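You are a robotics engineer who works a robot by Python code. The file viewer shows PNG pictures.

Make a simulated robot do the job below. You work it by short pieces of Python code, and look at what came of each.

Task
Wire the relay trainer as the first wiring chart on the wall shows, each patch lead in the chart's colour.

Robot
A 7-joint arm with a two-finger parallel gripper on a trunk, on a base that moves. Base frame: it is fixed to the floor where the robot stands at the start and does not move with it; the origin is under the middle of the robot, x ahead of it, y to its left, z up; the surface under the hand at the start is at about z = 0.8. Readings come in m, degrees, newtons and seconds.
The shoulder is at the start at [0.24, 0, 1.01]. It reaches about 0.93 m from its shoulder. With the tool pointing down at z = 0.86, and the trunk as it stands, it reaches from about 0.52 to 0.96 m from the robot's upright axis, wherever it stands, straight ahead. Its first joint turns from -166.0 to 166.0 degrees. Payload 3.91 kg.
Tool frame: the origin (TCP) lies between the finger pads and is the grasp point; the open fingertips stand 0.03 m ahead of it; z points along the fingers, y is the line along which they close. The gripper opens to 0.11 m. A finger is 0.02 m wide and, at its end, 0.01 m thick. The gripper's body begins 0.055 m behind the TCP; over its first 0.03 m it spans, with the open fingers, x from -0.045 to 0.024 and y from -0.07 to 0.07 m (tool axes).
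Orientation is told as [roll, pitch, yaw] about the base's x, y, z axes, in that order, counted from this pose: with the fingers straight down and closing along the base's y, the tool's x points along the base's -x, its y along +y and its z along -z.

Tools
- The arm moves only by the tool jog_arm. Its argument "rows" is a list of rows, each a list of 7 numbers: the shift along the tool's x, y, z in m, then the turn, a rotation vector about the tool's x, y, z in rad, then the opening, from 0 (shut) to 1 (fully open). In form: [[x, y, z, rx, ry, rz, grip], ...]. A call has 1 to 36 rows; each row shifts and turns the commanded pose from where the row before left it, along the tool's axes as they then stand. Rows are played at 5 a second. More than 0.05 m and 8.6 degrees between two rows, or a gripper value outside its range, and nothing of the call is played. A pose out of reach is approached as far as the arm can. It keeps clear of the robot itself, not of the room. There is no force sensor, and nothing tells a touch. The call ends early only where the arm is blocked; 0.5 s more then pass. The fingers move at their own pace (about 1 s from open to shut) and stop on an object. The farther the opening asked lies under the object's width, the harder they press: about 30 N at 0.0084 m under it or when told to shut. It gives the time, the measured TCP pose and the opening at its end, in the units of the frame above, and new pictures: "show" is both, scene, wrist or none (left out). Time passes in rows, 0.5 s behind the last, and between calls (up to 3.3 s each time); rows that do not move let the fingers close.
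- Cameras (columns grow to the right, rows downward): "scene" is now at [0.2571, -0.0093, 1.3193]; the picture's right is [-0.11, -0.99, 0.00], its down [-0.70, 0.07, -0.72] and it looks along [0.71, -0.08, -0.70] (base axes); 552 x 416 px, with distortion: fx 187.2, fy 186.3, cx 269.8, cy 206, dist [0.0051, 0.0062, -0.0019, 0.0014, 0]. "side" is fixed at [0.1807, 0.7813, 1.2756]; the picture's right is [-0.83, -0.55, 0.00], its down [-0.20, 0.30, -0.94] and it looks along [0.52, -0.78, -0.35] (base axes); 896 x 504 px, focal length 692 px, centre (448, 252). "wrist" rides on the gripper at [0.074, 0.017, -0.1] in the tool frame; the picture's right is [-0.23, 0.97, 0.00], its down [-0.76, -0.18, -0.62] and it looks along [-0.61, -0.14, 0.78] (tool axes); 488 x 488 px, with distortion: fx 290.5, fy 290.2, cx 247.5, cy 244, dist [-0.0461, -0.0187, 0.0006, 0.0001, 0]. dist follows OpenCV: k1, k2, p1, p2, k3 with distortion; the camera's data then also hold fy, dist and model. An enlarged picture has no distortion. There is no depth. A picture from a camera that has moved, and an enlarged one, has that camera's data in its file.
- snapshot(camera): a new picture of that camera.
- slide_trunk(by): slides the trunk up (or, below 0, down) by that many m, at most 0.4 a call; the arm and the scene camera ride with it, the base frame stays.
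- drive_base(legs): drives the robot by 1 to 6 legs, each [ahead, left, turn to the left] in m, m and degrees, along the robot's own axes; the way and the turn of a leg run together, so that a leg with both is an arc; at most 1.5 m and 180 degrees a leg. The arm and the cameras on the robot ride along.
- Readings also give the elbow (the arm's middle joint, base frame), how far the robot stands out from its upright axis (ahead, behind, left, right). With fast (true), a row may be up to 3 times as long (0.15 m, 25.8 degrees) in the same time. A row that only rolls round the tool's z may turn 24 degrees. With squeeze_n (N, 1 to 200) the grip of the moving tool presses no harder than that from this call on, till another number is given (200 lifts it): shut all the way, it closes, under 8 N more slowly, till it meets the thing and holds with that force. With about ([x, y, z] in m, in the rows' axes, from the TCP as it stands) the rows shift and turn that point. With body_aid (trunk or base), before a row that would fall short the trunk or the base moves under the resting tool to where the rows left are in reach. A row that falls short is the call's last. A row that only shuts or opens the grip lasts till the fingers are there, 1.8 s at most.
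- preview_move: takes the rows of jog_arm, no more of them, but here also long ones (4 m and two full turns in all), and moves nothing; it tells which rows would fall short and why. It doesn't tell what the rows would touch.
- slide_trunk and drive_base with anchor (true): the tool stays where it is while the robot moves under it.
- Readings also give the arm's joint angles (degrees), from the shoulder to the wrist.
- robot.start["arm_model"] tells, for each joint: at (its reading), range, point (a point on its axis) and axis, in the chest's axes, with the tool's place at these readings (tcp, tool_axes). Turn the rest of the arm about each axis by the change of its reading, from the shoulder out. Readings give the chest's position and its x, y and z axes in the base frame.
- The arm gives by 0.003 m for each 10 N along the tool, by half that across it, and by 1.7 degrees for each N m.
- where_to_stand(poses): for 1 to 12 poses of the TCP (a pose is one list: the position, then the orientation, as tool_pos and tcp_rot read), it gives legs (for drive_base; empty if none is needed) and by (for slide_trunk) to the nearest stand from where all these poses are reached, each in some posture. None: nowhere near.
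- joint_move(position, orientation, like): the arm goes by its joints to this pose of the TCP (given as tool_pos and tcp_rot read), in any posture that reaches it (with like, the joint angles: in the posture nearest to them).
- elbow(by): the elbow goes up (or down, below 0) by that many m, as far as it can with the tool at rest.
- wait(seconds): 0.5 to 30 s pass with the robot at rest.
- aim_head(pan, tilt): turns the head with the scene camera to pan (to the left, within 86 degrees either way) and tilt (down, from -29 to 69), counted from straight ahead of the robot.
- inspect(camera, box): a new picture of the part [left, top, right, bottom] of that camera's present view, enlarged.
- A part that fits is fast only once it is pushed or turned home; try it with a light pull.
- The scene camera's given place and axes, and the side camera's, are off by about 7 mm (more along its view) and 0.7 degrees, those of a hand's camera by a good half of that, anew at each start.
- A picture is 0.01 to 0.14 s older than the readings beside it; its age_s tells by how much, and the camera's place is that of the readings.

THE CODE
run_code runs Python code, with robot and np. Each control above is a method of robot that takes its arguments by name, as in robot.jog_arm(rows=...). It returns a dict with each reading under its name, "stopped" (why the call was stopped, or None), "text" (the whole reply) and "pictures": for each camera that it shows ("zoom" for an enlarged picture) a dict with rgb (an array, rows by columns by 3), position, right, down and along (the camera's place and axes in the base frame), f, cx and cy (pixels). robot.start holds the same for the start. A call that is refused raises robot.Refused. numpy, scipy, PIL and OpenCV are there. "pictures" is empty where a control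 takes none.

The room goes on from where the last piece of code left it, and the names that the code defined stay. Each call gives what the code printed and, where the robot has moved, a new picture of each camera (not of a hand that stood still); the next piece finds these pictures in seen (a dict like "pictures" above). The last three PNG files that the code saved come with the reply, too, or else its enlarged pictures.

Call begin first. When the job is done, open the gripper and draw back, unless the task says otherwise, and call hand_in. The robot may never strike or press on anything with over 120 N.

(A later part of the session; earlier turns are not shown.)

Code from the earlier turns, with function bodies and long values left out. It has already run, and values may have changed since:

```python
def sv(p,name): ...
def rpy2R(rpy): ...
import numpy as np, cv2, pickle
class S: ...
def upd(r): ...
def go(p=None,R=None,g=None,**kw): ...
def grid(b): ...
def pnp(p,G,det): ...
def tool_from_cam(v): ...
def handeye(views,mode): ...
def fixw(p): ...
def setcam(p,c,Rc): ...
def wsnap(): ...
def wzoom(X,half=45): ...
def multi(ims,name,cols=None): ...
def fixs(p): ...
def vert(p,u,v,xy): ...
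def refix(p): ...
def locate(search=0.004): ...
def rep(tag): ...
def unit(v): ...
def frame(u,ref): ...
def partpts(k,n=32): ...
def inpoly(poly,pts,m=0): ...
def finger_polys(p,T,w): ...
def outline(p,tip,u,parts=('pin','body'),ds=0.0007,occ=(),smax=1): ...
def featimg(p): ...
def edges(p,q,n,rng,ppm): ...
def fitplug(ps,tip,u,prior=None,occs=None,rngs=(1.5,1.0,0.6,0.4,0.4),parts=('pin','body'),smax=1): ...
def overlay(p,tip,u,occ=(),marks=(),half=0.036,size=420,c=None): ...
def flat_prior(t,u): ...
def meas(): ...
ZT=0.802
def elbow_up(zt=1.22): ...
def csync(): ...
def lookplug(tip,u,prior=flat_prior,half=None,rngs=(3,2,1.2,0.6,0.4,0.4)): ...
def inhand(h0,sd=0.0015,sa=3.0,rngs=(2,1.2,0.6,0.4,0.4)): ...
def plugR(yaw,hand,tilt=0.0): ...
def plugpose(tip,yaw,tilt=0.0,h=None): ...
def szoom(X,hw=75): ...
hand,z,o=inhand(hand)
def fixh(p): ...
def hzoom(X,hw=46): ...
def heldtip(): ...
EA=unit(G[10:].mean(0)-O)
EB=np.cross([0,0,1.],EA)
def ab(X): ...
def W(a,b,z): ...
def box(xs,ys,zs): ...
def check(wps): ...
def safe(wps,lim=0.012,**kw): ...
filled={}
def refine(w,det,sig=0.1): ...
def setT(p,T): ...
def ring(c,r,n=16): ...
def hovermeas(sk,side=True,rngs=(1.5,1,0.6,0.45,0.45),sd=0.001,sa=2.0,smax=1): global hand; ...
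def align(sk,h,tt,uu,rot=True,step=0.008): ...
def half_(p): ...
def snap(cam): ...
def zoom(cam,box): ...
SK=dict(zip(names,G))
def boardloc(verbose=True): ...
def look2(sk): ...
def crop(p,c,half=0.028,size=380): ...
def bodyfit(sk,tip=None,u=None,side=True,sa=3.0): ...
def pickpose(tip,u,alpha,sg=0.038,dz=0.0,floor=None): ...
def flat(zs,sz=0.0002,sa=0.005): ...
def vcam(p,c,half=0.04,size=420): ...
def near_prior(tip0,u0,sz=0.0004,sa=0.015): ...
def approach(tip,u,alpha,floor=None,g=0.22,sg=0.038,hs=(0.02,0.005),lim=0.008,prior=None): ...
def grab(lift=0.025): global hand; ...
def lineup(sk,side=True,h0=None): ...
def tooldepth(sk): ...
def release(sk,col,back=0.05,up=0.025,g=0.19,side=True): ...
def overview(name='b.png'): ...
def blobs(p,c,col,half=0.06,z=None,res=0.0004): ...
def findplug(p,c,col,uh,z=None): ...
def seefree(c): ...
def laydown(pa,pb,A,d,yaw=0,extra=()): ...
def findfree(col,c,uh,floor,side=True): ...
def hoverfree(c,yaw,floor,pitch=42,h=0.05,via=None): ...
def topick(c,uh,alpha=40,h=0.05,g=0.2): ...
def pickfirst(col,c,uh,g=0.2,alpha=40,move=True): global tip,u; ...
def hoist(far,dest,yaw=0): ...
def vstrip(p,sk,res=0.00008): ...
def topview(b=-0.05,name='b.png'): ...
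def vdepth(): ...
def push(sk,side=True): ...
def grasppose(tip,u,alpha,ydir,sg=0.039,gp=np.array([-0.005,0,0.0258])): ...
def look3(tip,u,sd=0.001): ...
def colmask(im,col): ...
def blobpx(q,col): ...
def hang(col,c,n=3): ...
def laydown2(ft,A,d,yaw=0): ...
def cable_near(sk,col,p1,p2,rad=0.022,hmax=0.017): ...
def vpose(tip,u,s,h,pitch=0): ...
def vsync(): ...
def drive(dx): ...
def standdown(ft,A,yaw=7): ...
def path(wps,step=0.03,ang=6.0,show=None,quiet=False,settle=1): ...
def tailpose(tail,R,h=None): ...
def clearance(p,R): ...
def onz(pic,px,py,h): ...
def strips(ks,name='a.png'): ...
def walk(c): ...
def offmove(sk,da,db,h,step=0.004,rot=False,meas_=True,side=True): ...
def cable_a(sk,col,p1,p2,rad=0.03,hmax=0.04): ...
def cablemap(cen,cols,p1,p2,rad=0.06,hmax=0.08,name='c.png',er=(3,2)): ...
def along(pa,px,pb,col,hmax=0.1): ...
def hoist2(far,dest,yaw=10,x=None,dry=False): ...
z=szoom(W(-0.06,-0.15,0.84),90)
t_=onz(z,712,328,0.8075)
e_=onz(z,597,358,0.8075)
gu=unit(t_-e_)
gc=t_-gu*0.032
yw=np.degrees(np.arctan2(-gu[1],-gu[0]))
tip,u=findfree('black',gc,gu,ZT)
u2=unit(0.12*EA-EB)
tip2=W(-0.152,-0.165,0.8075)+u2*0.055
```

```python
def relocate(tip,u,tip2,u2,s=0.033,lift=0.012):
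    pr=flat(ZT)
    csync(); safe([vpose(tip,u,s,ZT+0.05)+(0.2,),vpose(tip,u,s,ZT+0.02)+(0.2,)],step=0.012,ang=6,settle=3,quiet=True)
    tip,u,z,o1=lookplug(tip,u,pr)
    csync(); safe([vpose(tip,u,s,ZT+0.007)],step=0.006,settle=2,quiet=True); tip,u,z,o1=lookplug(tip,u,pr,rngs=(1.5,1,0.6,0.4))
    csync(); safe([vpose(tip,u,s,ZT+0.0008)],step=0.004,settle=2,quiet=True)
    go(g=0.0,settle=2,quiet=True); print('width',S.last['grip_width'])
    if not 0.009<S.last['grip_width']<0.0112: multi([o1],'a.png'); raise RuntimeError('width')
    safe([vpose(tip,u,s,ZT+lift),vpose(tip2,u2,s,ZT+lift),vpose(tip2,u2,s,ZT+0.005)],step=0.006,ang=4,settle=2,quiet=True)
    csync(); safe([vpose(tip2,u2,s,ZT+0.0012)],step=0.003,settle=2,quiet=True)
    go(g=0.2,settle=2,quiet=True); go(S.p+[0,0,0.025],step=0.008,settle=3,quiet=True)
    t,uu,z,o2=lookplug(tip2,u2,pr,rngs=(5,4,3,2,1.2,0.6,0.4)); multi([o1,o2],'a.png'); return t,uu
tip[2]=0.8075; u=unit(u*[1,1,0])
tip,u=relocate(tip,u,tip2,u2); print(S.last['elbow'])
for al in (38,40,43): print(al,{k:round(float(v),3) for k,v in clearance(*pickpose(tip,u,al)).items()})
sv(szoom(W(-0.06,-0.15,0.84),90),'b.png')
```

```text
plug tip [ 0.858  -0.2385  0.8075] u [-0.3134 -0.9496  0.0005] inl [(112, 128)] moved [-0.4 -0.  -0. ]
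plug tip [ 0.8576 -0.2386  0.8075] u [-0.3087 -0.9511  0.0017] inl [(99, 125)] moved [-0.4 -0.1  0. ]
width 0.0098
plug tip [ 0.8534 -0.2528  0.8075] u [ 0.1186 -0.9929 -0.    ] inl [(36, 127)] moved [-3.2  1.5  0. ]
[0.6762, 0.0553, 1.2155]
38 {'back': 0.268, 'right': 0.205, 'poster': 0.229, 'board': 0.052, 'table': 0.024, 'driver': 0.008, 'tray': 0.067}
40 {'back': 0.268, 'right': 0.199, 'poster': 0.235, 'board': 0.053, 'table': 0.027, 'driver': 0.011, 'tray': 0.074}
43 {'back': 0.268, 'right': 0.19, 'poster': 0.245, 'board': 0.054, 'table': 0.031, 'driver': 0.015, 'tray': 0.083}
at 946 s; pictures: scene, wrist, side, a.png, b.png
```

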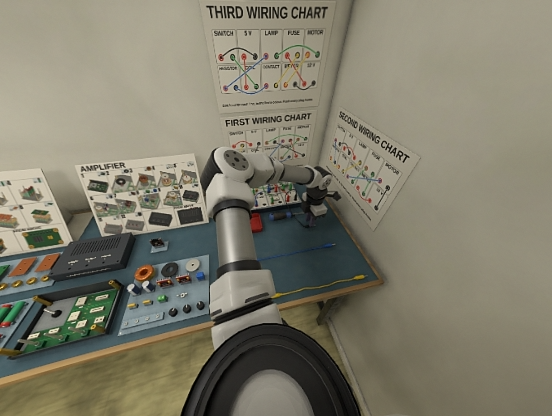

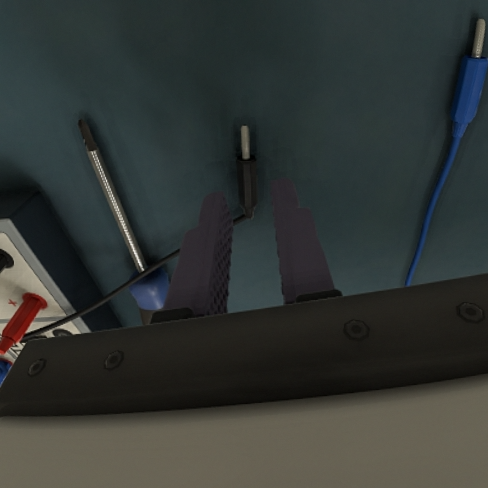

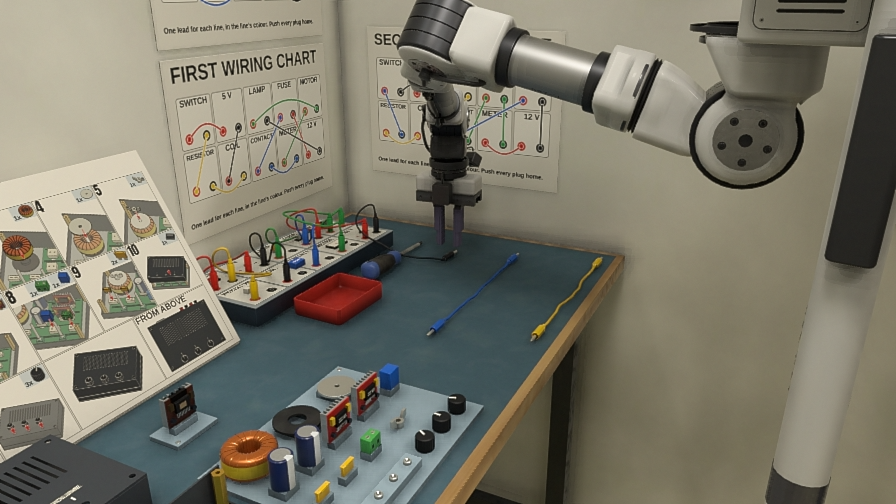

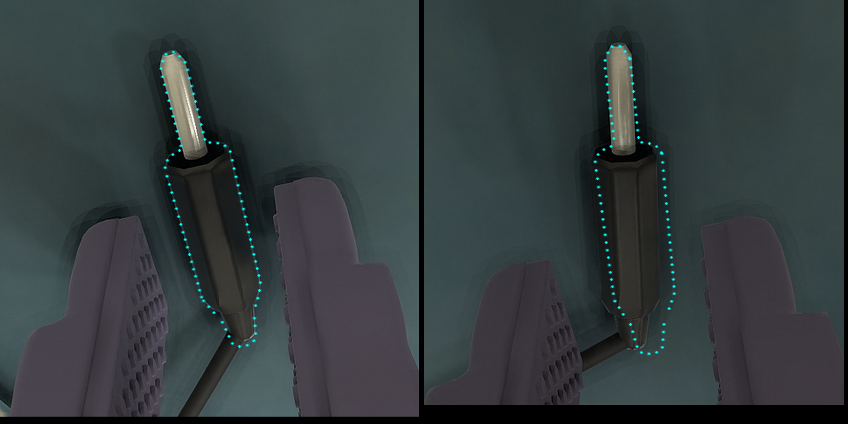

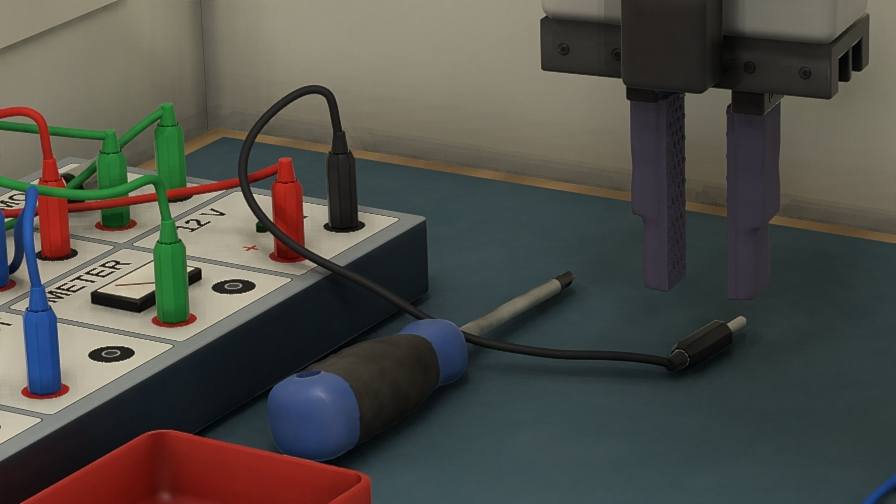

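```python
gu=unit([0.07,-1,0]); gc=tip-gu*0.032
hoverfree(gc+[0,0.005,0],94,ZT,pitch=49,h=0.04,via=[(S.p+[0,0.005,0.03],None,0.25)])
tip,u=findfree('black',gc,gu,ZT); tip[2]=0.8075; u=unit(u*[1,1,0])
print({k:round(float(v),3) for k,v in clearance(*pickpose(tip,u,41)).items()})
tip,u=approach(tip,u,41,g=0.19,sg=0.037,hs=(0.02,0.007),prior=flat(ZT),lim=0.007)
multi(S.ov[-2:],'c.png'); sv(szoom(tip-u*0.07,80),'b.png')
```

```text
clear {'back': 0.26, 'right': 0.058, 'poster': 0.248, 'board': 0.07, 'table': 0.069, 'driver': 0.048, 'tray': 0.105}
at [ 0.8493 -0.199   0.87  ] [0.2, 49.0, 94.3] err mm [-0.8  0.8  0.8] w 0.0328 q [-44  82 102  97  63  41  51] elb [0.61 0.22 1.08]
elbow [0.633 0.178 1.2  ]
blob [ 0.8506 -0.2201  0.809 ] [ 0.0588 -0.9983  0.    ] 327 off [-1.  1.]
  hyp 0 [ 0.8527 -0.2527  0.8062] [ 0.0551 -0.9984  0.0139] [(104, 151)] [(105, 152), (44, 105)]
  hyp 10.5 [ 0.8525 -0.2511  0.8062] [ 0.0669 -0.9874 -0.1437] [(93, 146)] [(97, 148), (17, 95)]
{'back': 0.259, 'right': 0.197, 'poster': 0.232, 'board': 0.047, 'table': 0.028, 'driver': 0.012, 'tray': 0.077}
plug tip [ 0.8516 -0.2523  0.8077] u [ 0.0507 -0.9987  0.0039] inl [(139, 151)] moved [-1.   0.5  0.2]
plug tip [ 0.8524 -0.2521  0.8074] u [ 0.0559 -0.9984  0.0003] inl [(84, 125)] moved [ 0.8  0.2 -0.3]
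plug tip [ 0.853  -0.2526  0.8074] u [ 0.0555 -0.9985 -0.    ] inl [(107, 150)] moved [ 0.6 -0.5 -0. ]
corner [ 0.8513 -0.216   0.8003] grasp pt in tool [-5.5  0.4 24.3] elbow [0.6432, 0.1753, 1.1677]
at 954 s; pictures: scene, wrist, side, a.png, c.png, b.png
```

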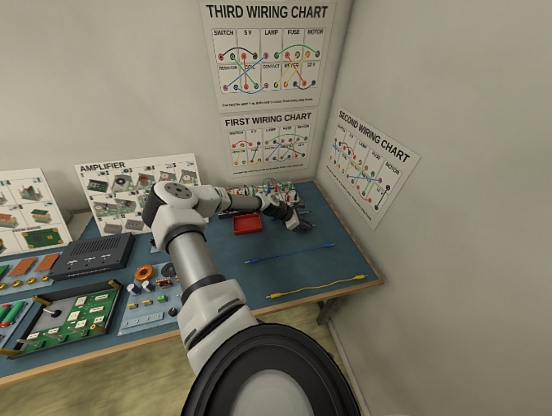

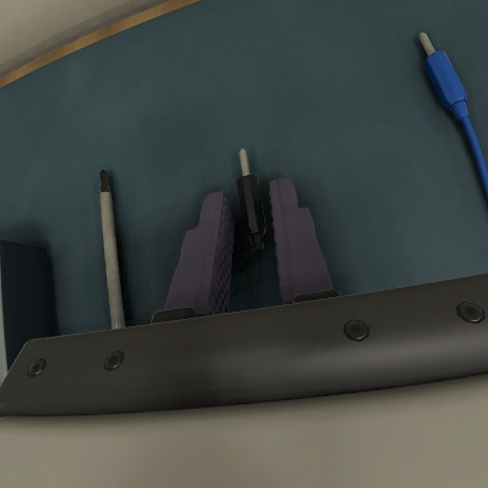

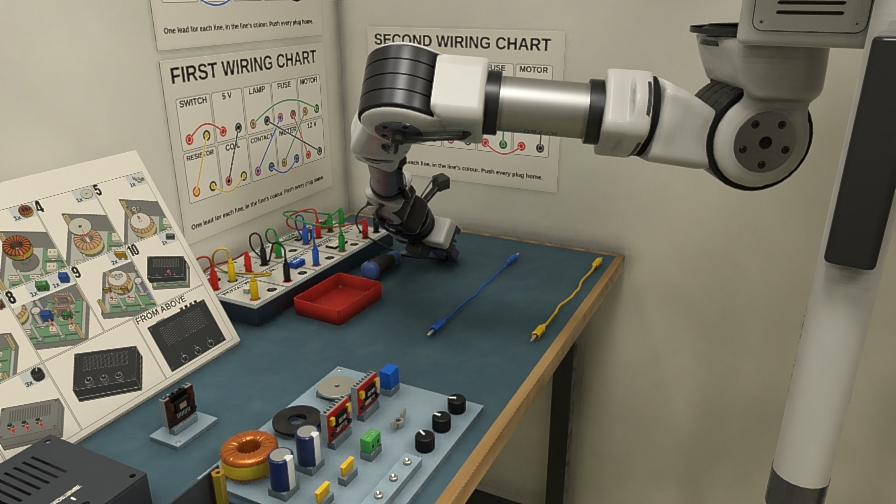

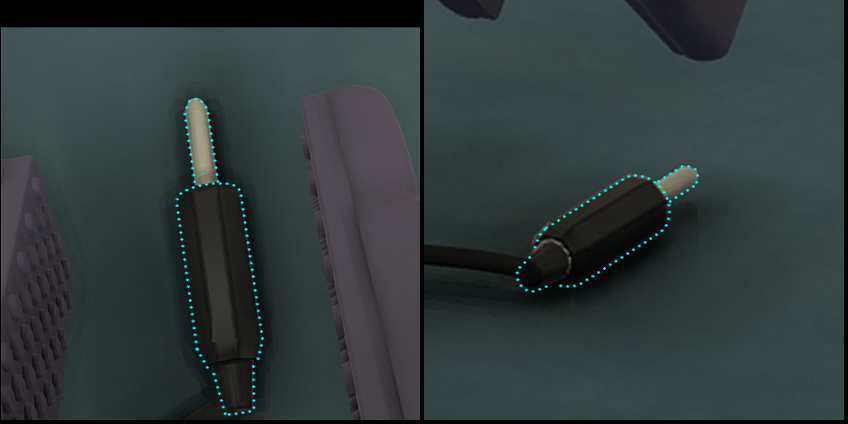

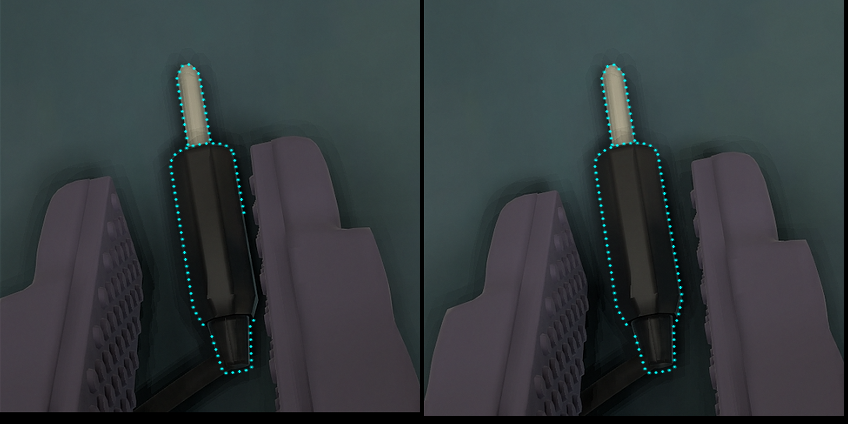

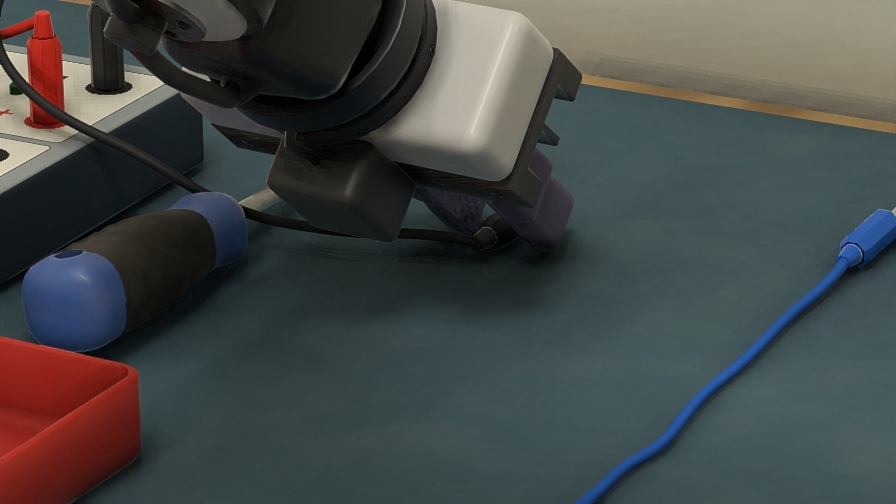

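```python
o=grab(); multi([o],'a.png')
assert 0.009<S.last['grip_width']<0.0112
Rf=plugR(7,hand)
wps=[tailpose([0.865,-0.185,0.93],rpy2R([0,30,85])),tailpose([0.93,-0.15,1.02],rpy2R([0,-5,55])),tailpose([1.01,-0.11,1.04],rpy2R([0,-30,25])),tailpose([1.07,-0.06,1.0],Rf),tailpose(W(0.08,-0.01,0.965),Rf)]
safe(wps,step=0.012,ang=5,settle=4,lim=0.01); sv(szoom(W(0.04,-0.08,0.90),110),'b.png')
```

```text
width 0.0099
in hand tip [19.0903  0.7586 53.9817] u [0.6642 0.008  0.7475] alpha 41.6 grasp pt [-6.148   0.4552 25.575 ] [(68, 81)]
clear {'back': 0.124, 'right': 0.135, 'poster': 0.178, 'board': 0.063, 'table': 0.065, 'driver': 0.041, 'tray': 0.103}
at [ 1.0307 -0.0223  0.9656] [-0.6, -41.8, 7.9] err mm [-2.7 -0.6  2.6] w 0.0099 q [-37 104 107  87 115  54 108] elb [0.63 0.19 1.21]
at 966 s; pictures: scene, wrist, side, a.png, b.png
```

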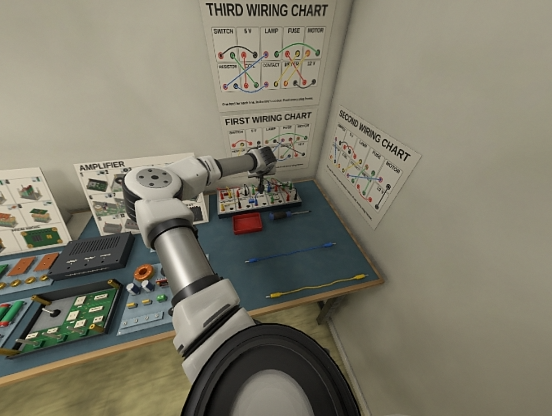

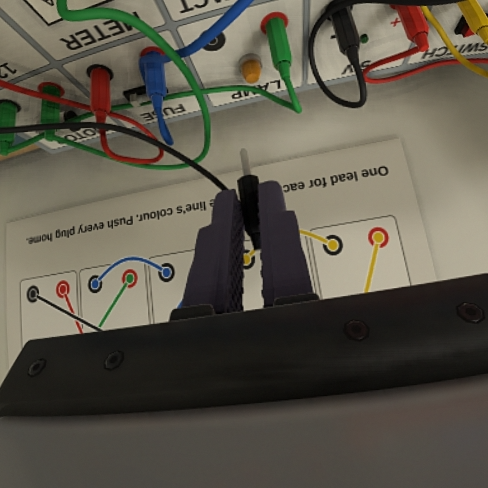

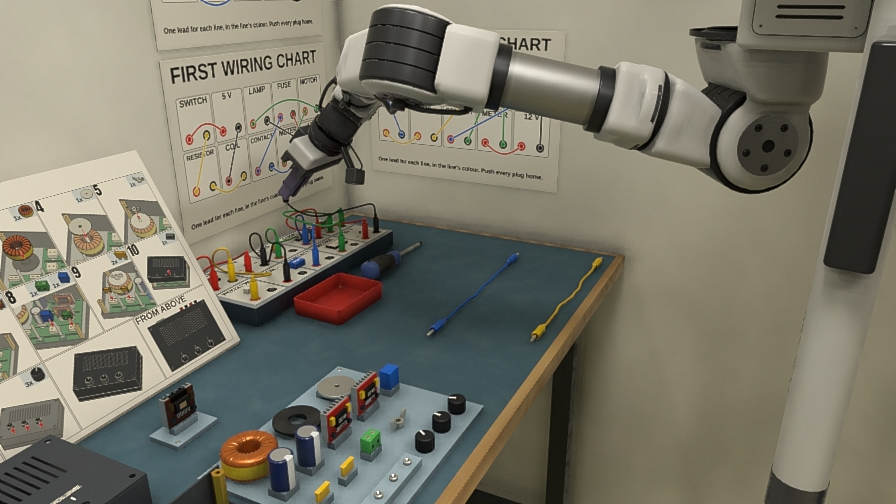

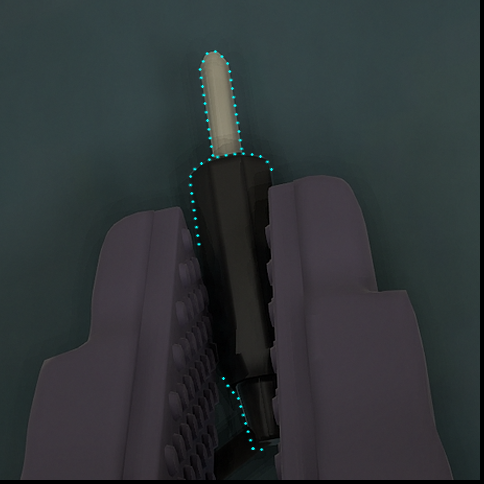

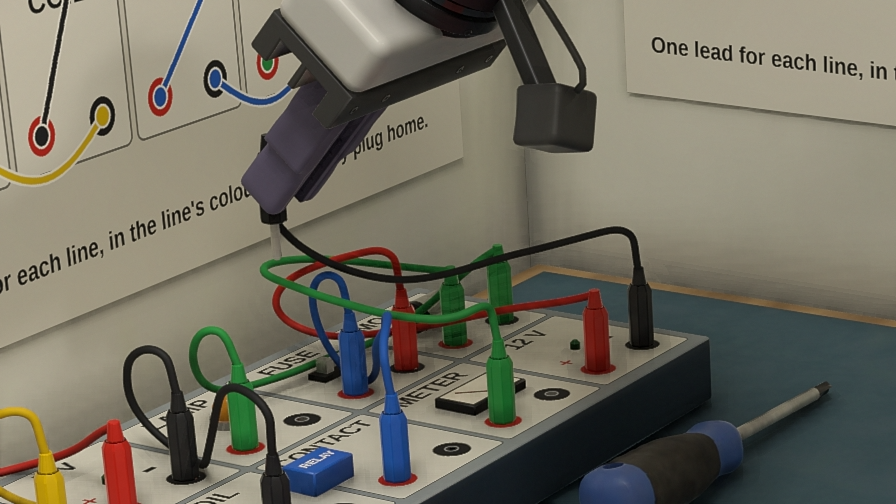

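```python
csync(); safe([plugpose(SK['B5']+0.015*EB+[0,0,0.05],7)],step=0.006,settle=2,quiet=True)
tt,uu=hovermeas('B5',True,rngs=(2.5,2,1,0.6,0.45,0.45),sd=0.0015,sa=2.5)
offmove('B5',0,0.015,0.03,rot=True); offmove('B5',0,0.014,0.016)
tt,uu=hovermeas('B5')
sv(szoom(SK['B5']+[-0.02,0,0.035],60),'a.png'); sv(wzoom(SK['B5']+[0,0,0.02],130),'b.png')
```

```text
sockets [] corr mm [0. 0. 0.] maxres 0.0
  tip-socket mm [-1.28 16.9  48.38] tilt deg [-0.   0.5] inl [(62, 78), (55, 74)] hand tip [19.1  0.7 54.4] alpha 41.7
  sockets [] corr mm [0. 0. 0.] maxres 0.0
  tip-socket mm [-1.26 16.9  48.39] tilt deg [-0.   0.4] inl [(65, 78), (54, 73)] hand tip [19.   0.7 54.4] alpha 41.7
  sockets ['B5'] corr mm [ 0.1 -0.2  0.1] maxres 0.0
  tip-socket mm [-1.61 15.39 29.07] tilt deg [-0.3  0. ] inl [(68, 78), (57, 72)] hand tip [19.1  0.7 54.4] alpha 41.9
  sockets ['B5'] corr mm [-0.  -0.2 -0. ] maxres 0.0
  tip-socket mm [-1.66 14.3  16.4 ] tilt deg [0.1 0.1] inl [(44, 78), (56, 71)] hand tip [19.   0.8 54.4] alpha 41.4
at 970 s; pictures: scene, wrist, side, a.png, b.png
```

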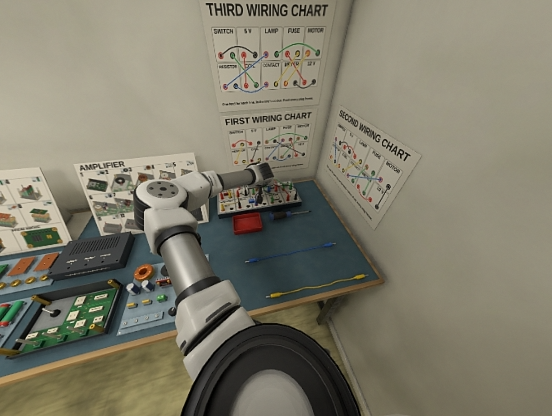

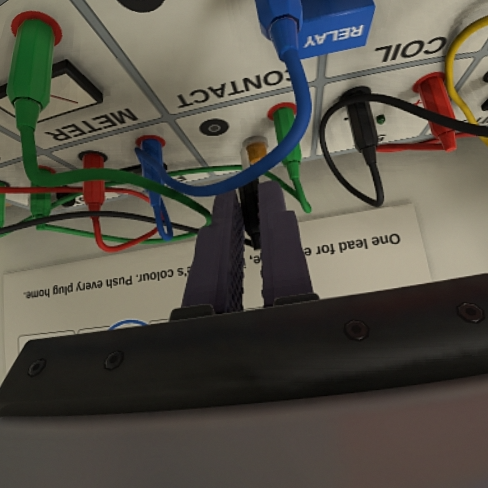

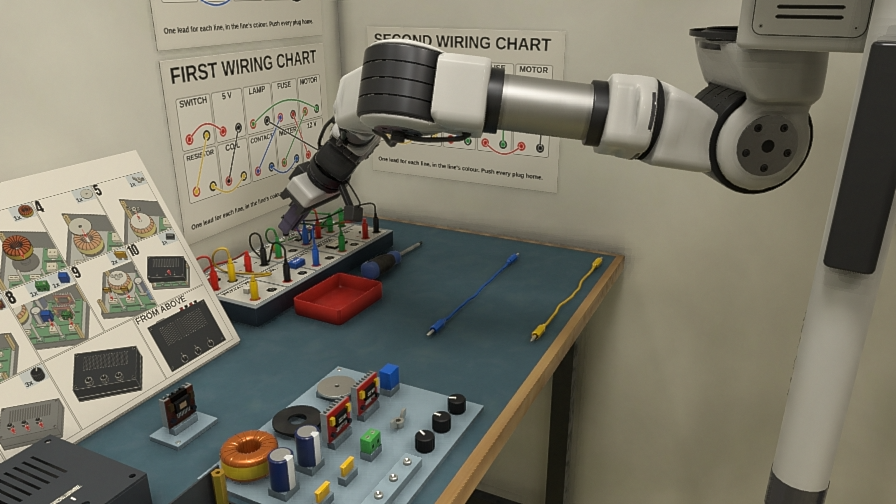

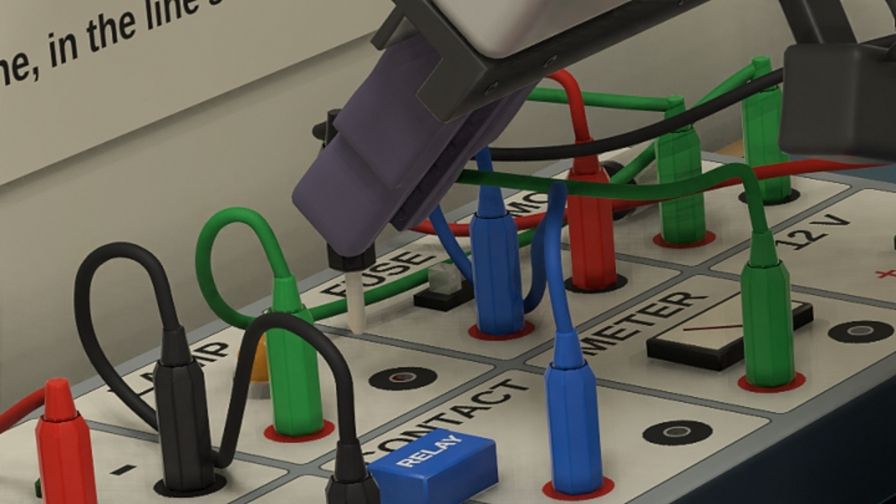

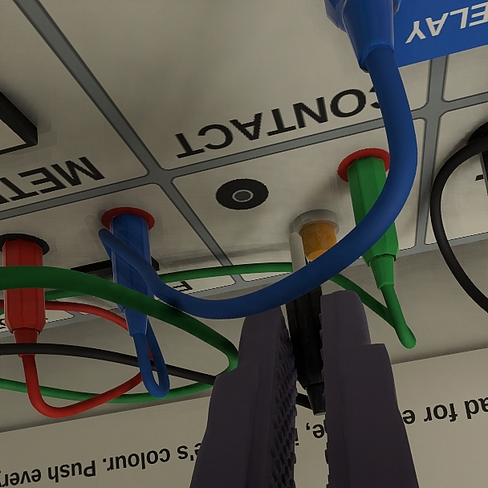

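```python
offmove('B5',0,0.0,0.012,step=0.003); offmove('B5',0,0.0,0.003,step=0.003)
tt,uu=hovermeas('B5'); multi(S.ov,'c.png'); S.tu=(tt,uu)
sv(szoom(SK['B5']+[-0.03,0,0.04],65),'a.png'); sv(wzoom(SK['B5']+[0,0,0.02],130),'b.png')
```

```text
sockets ['B5'] corr mm [-0.  -0.2 -0. ] maxres 0.0
  tip-socket mm [-1.73 14.31 16.42] tilt deg [-0.1  0.2] inl [(43, 78), (59, 71)] hand tip [19.   0.8 54.3] alpha 41.7
  sockets ['B5'] corr mm [-0.1  0.2 -0.1] maxres 0.0
  tip-socket mm [ 0.19 -0.52 11.71] tilt deg [ 0.1 -0. ] inl [(66, 79), (46, 71)] hand tip [19.1  0.8 54.1] alpha 41.5
  sockets [] corr mm [0. 0. 0.] maxres 0.0
  tip-socket mm [ 1.21 -0.87  3.45] tilt deg [ 0.1 -0.1] inl [(71, 81), (50, 72)] hand tip [18.5  0.6 55.4] alpha 41.4
at 973 s; pictures: scene, wrist, side, c.png, a.png, b.png
```

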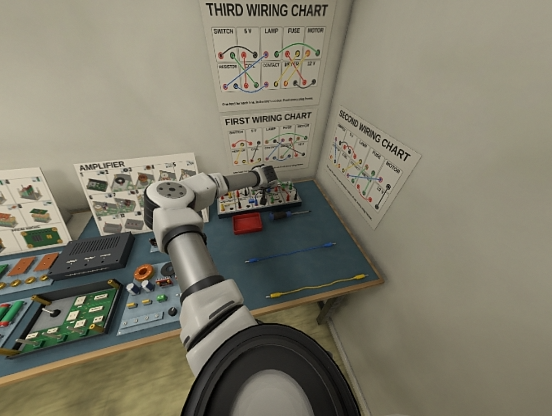

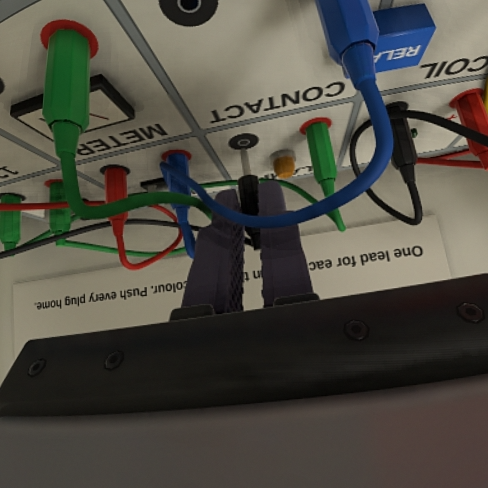

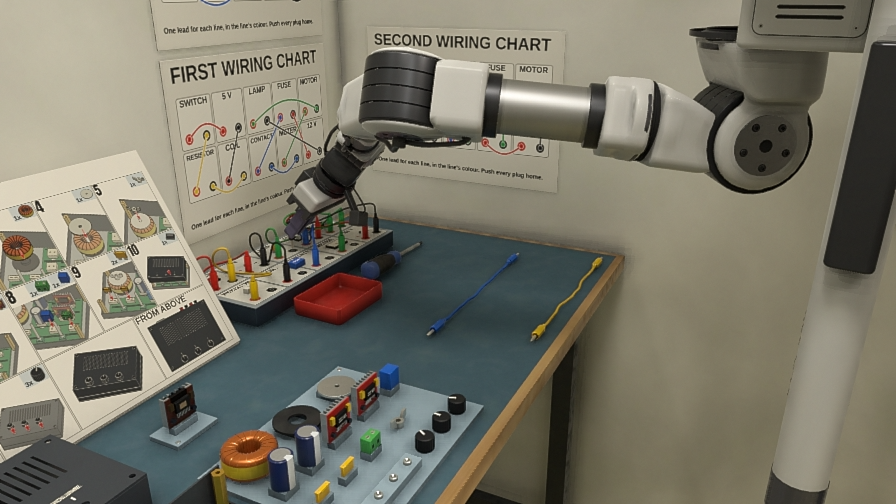

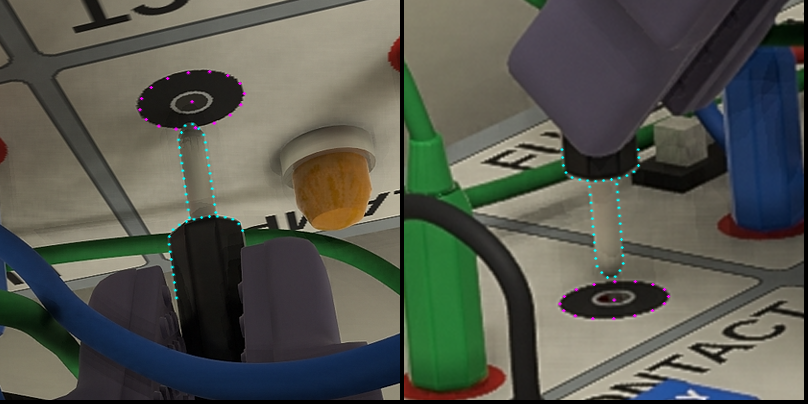

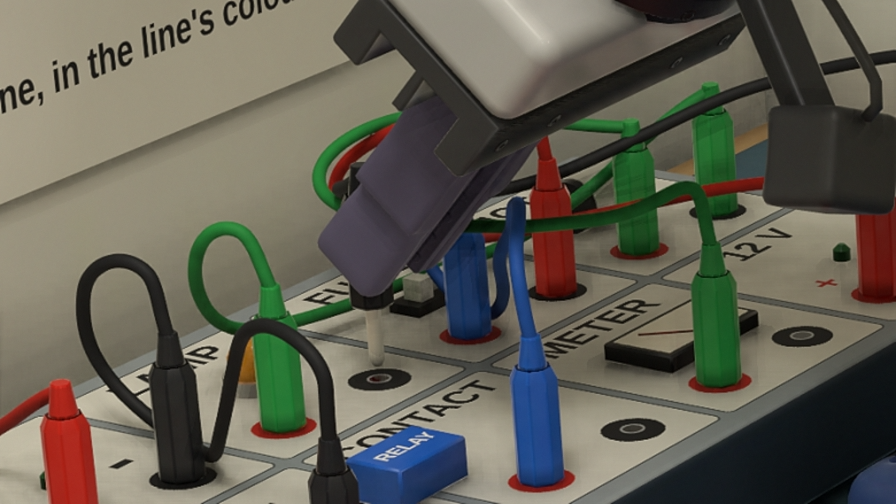

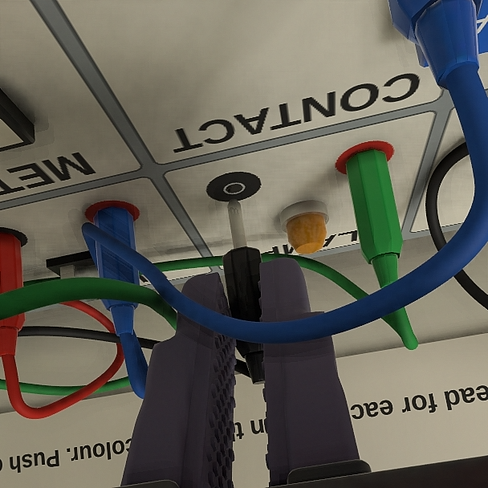

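```python
for k in range(3):
    offmove('B5',0,0.0,0.003,step=0.003); tt,uu=hovermeas('B5')
    if np.linalg.norm((tt-SK['B5'])[:2])<0.9e-3: break
multi(S.ov,'c.png'); S.tu=(tt,uu)
assert np.linalg.norm((tt-SK['B5'])[:2])<1.1e-3
push('B5'); sv(szoom(SK['B5']+[-0.03,0,0.035],65),'a.png'); sv(wzoom(SK['B5']+[0,0,0.02],130),'b.png')
```

```text
sockets [] corr mm [0. 0. 0.] maxres 0.0
  tip-socket mm [ 1.17 -0.88  3.48] tilt deg [ 0.  -0.2] inl [(70, 80), (47, 72)] hand tip [18.5  0.6 55.4] alpha 41.5
  sockets [] corr mm [0. 0. 0.] maxres 0.0
  tip-socket mm [-1.1   0.78  2.71] tilt deg [-0.3 -0. ] inl [(69, 81), (41, 72)] hand tip [19.2  0.8 54.3] alpha 41.9
  sockets [] corr mm [0. 0. 0.] maxres 0.0
  tip-socket mm [-1.14  0.77  2.64] tilt deg [-0.7 -0. ] inl [(70, 81), (42, 72)] hand tip [19.3  0.8 54.3] alpha 42.3
  sockets [] corr mm [0. 0. 0.] maxres 0.0
  tip-socket mm [ 0.27 -0.59  2.22] tilt deg [-0.3 -0.1] inl [(69, 80), (49, 72)] hand tip [18.7  0.7 55.1] alpha 41.9
  depths [3.4, 10.8, 16.2, 17.5] last cmd 25 under light pull 17.4
at 982 s; pictures: scene, wrist, side, c.png, a.png, b.png
```

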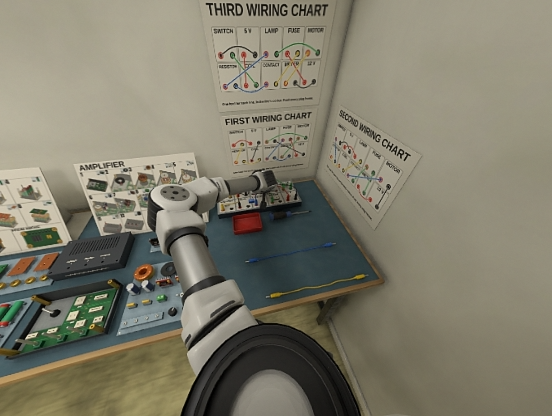

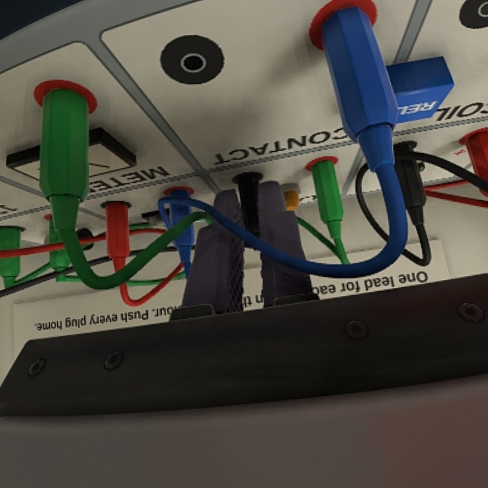

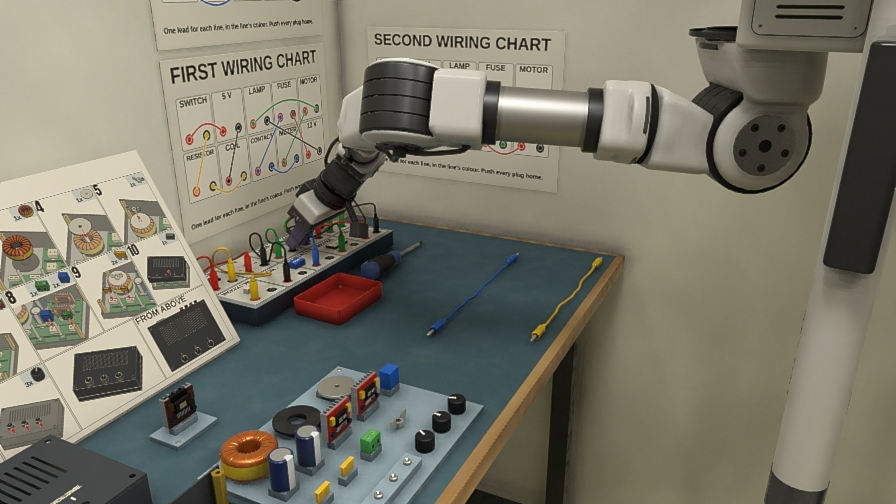

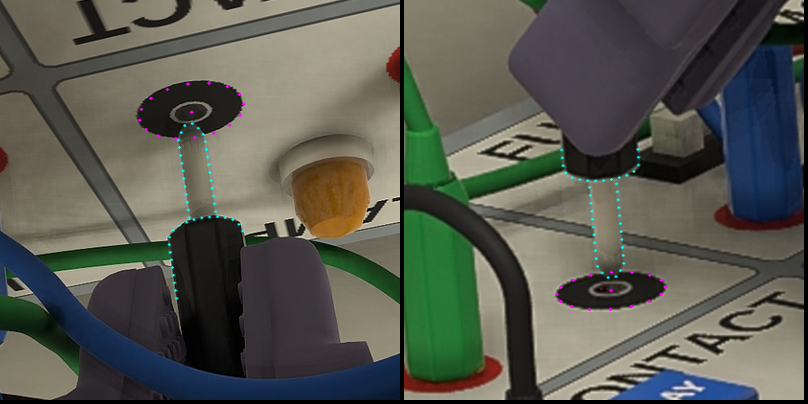

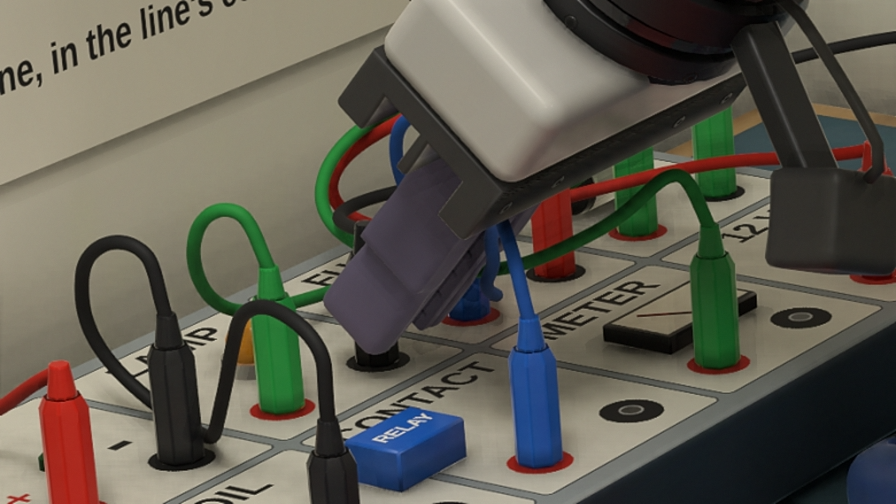

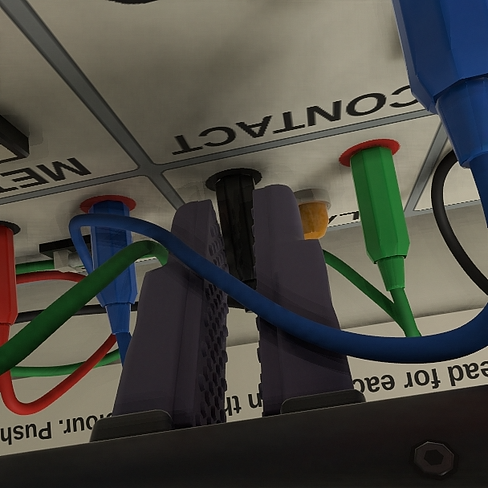

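```python
go(g=0.18,settle=1,quiet=True)
path([(S.p-S.R[:,2]*0.012+[0,0,0.015],None),(S.p-S.R[:,2]*0.035+[0,0,0.055],None),(S.p-S.R[:,2]*0.06+[0,0,0.065],None)],step=0.007,settle=3)
filled['B5']='black'
overview('b.png'); strips(['B0','B4','B5','B6','B7','F4','F6'],'c.png')
```

```text
at [ 0.9939 -0.0347  0.9801] [-1.1, -41.2, 7.7] err mm [ 0.1 -0.3 -1.8] w 0.0201 q [-41 108 105  96 115  56 104] elb [0.61 0.2  1.22]
at 987 s; pictures: scene, wrist, side, b.png, c.png
```

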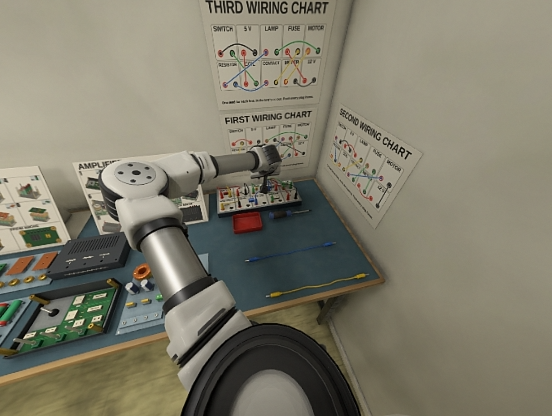

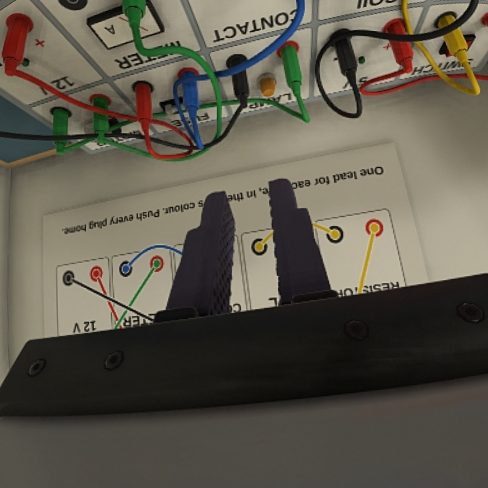

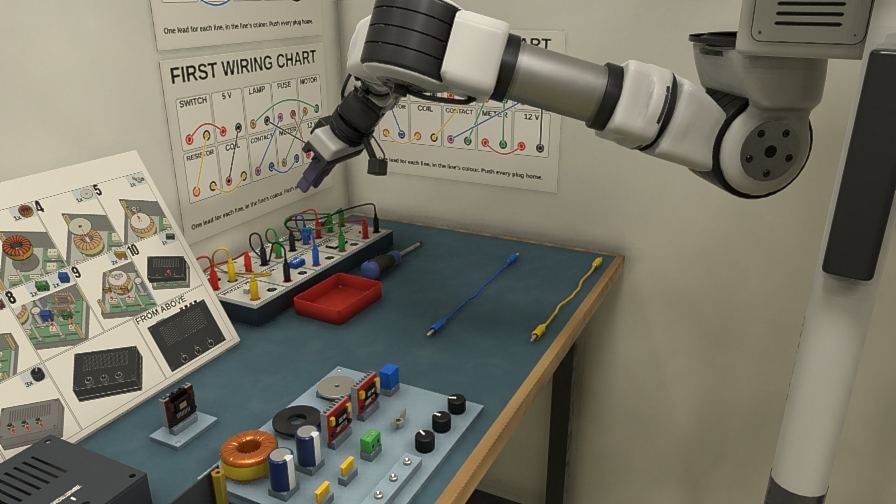

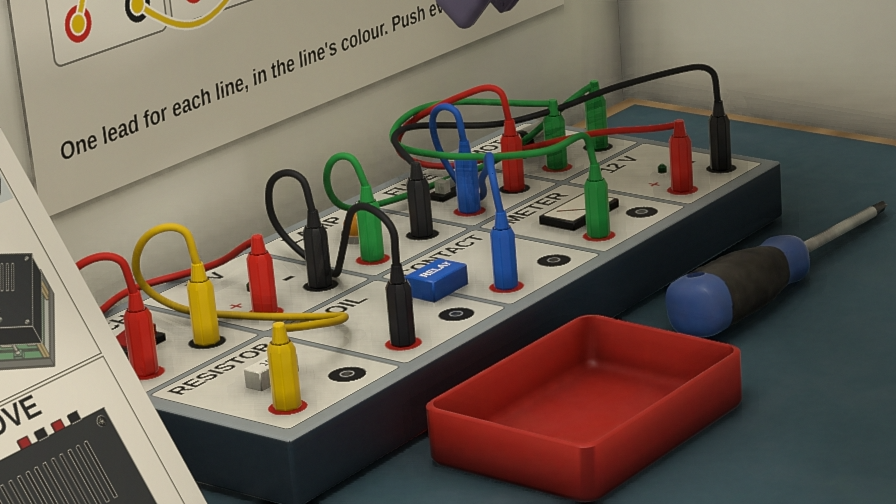

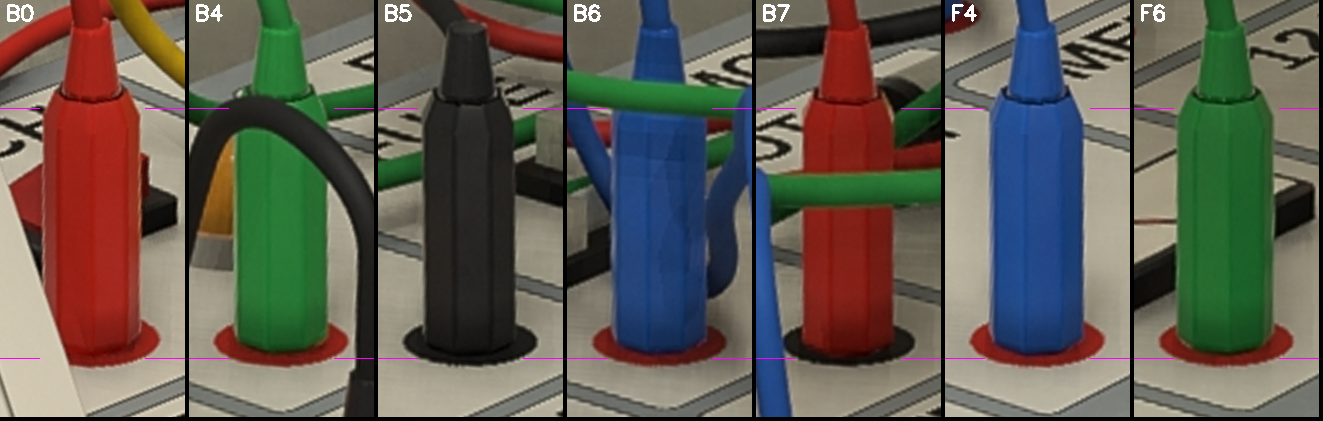

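```python
def topick2(c,uh,alpha=40,h=0.05,g=0.2,mid=(0.86,-0.12,1.0)):
    uh=unit(uh); p,R=pickpose(np.array([c[0],c[1],ZT+0.0055])+uh*0.032,uh,alpha,dz=h)
    safe([(S.p+[-0.03,0,0.025],None,g),(list(mid),rpy2R([0,0,55])),(p+[0.02,0,0.07],R)],step=0.03,ang=7,settle=1)
    elbow_up(1.22); safe([(p,R)],step=0.02,settle=3,quiet=True); elbow_up(1.17)
bc=np.array([0.742,-0.275]); bu=np.array([0.15,-0.99,0])
topick2(bc,bu); pickfirst('blue',bc,bu,g=0.2,alpha=40,move=False)
```

```text
clear {'back': 0.178, 'right': 0.156, 'poster': 0.204, 'board': 0.174, 'table': 0.147, 'driver': 0.155, 'tray': 0.162}
at [ 0.7578 -0.2528  0.9496] [0.0, 49.9, 98.7] err mm [-0.8 -0.1  1.9] w 0.0201 q [-47  85  95 120  87  39  12] elb [0.6  0.24 1.1 ]
elbow [0.61  0.214 1.221]
blob [ 0.7438 -0.2735  0.8075] [ 0.1357 -0.9907 -0.    ] 381 off [2. 1.]
plug tip [ 0.747  -0.3046  0.8074] u [ 0.1284 -0.9917 -0.0005] inl [(141, 149)] moved [-1.1  0.6 -0.1]
plug tip [ 0.7476 -0.3043  0.8075] u [ 0.1281 -0.9918  0.0014] inl [(140, 150)] moved [0.6 0.2 0.1]
plug tip [ 0.7472 -0.3041  0.8075] u [ 0.1273 -0.9919  0.0001] inl [(138, 149)] moved [-0.4  0.2 -0.1]
corner [ 0.743  -0.2666  0.8003] grasp pt in tool [-4.7  0.6 25.2] elbow [0.6378, 0.1852, 1.1674]
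q [-35.9, 99.3, 124.5, 116.5, 76.2, 5.3, 22.5]
width 0.0098
in hand tip [19.6441  0.8633 55.1057] u [0.6469 0.0095 0.7625] alpha 40.3 grasp pt [-4.9394  0.5041 26.1312] [(81, 85)]
at 1002 s; pictures: scene, wrist, side, c.png
```

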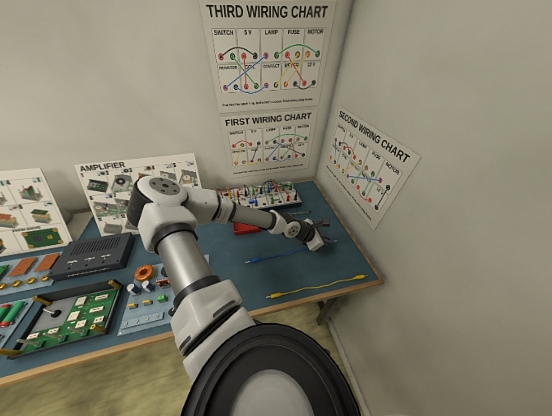

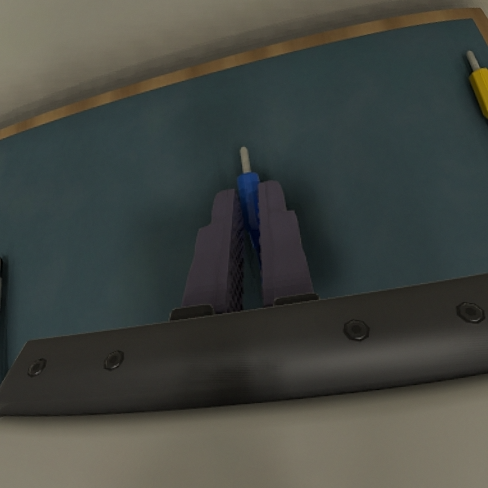

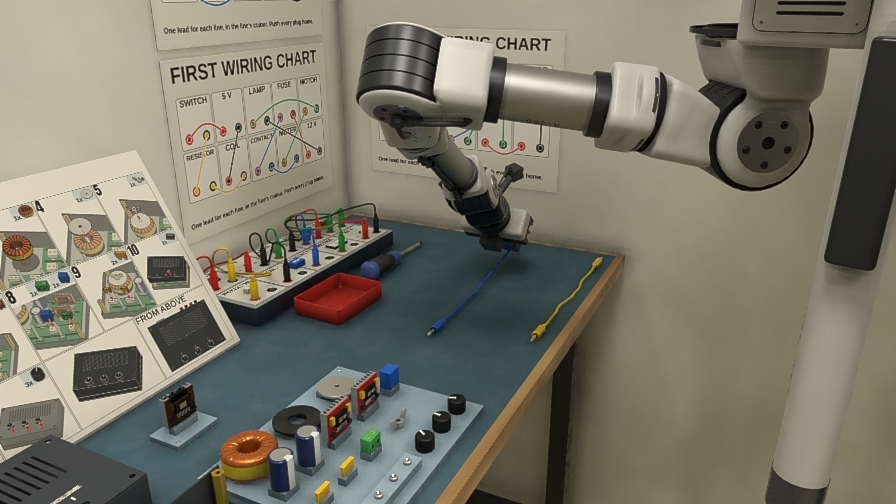

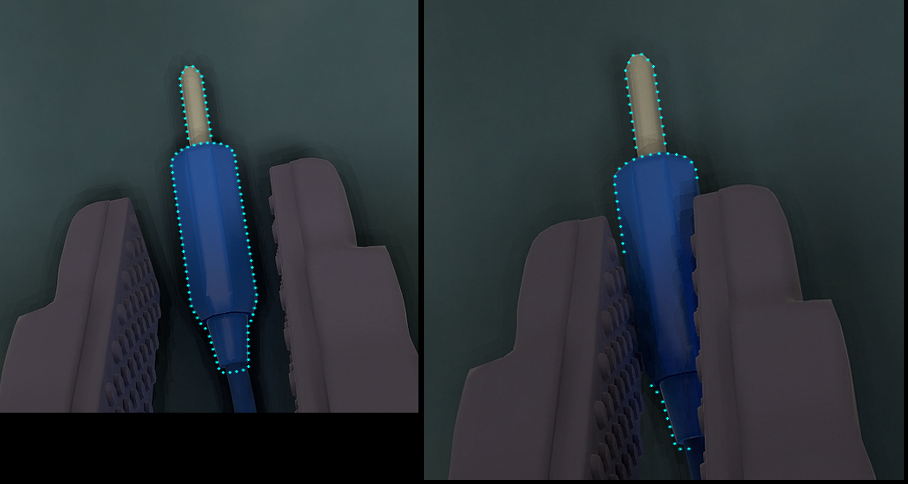

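```python
hoist2((0.705,0.0),(0.83,-0.22))
upd(robot.wait(seconds=4)); c=heldtip()+[0.01,0.02,-0.19]; a,b=seefree(c); multi([a,b],'a.png'); print(heldtip())
```

```text
clear {'back': 0.362, 'right': 0.098, 'poster': 0.341, 'board': 0.17, 'table': 0.064, 'driver': 0.109, 'tray': 0.155}
at [ 0.8091 -0.2251  1.1406] [-0.6, -40.7, 10.6] err mm [-0.6 -1.2  0.9] w 0.0098 q [-26 114  80 112 104  95  83] elb [0.64 0.11 1.28]
[ 0.829  -0.2205  1.0865]
at 1017 s; pictures: scene, wrist, side, a.png
```

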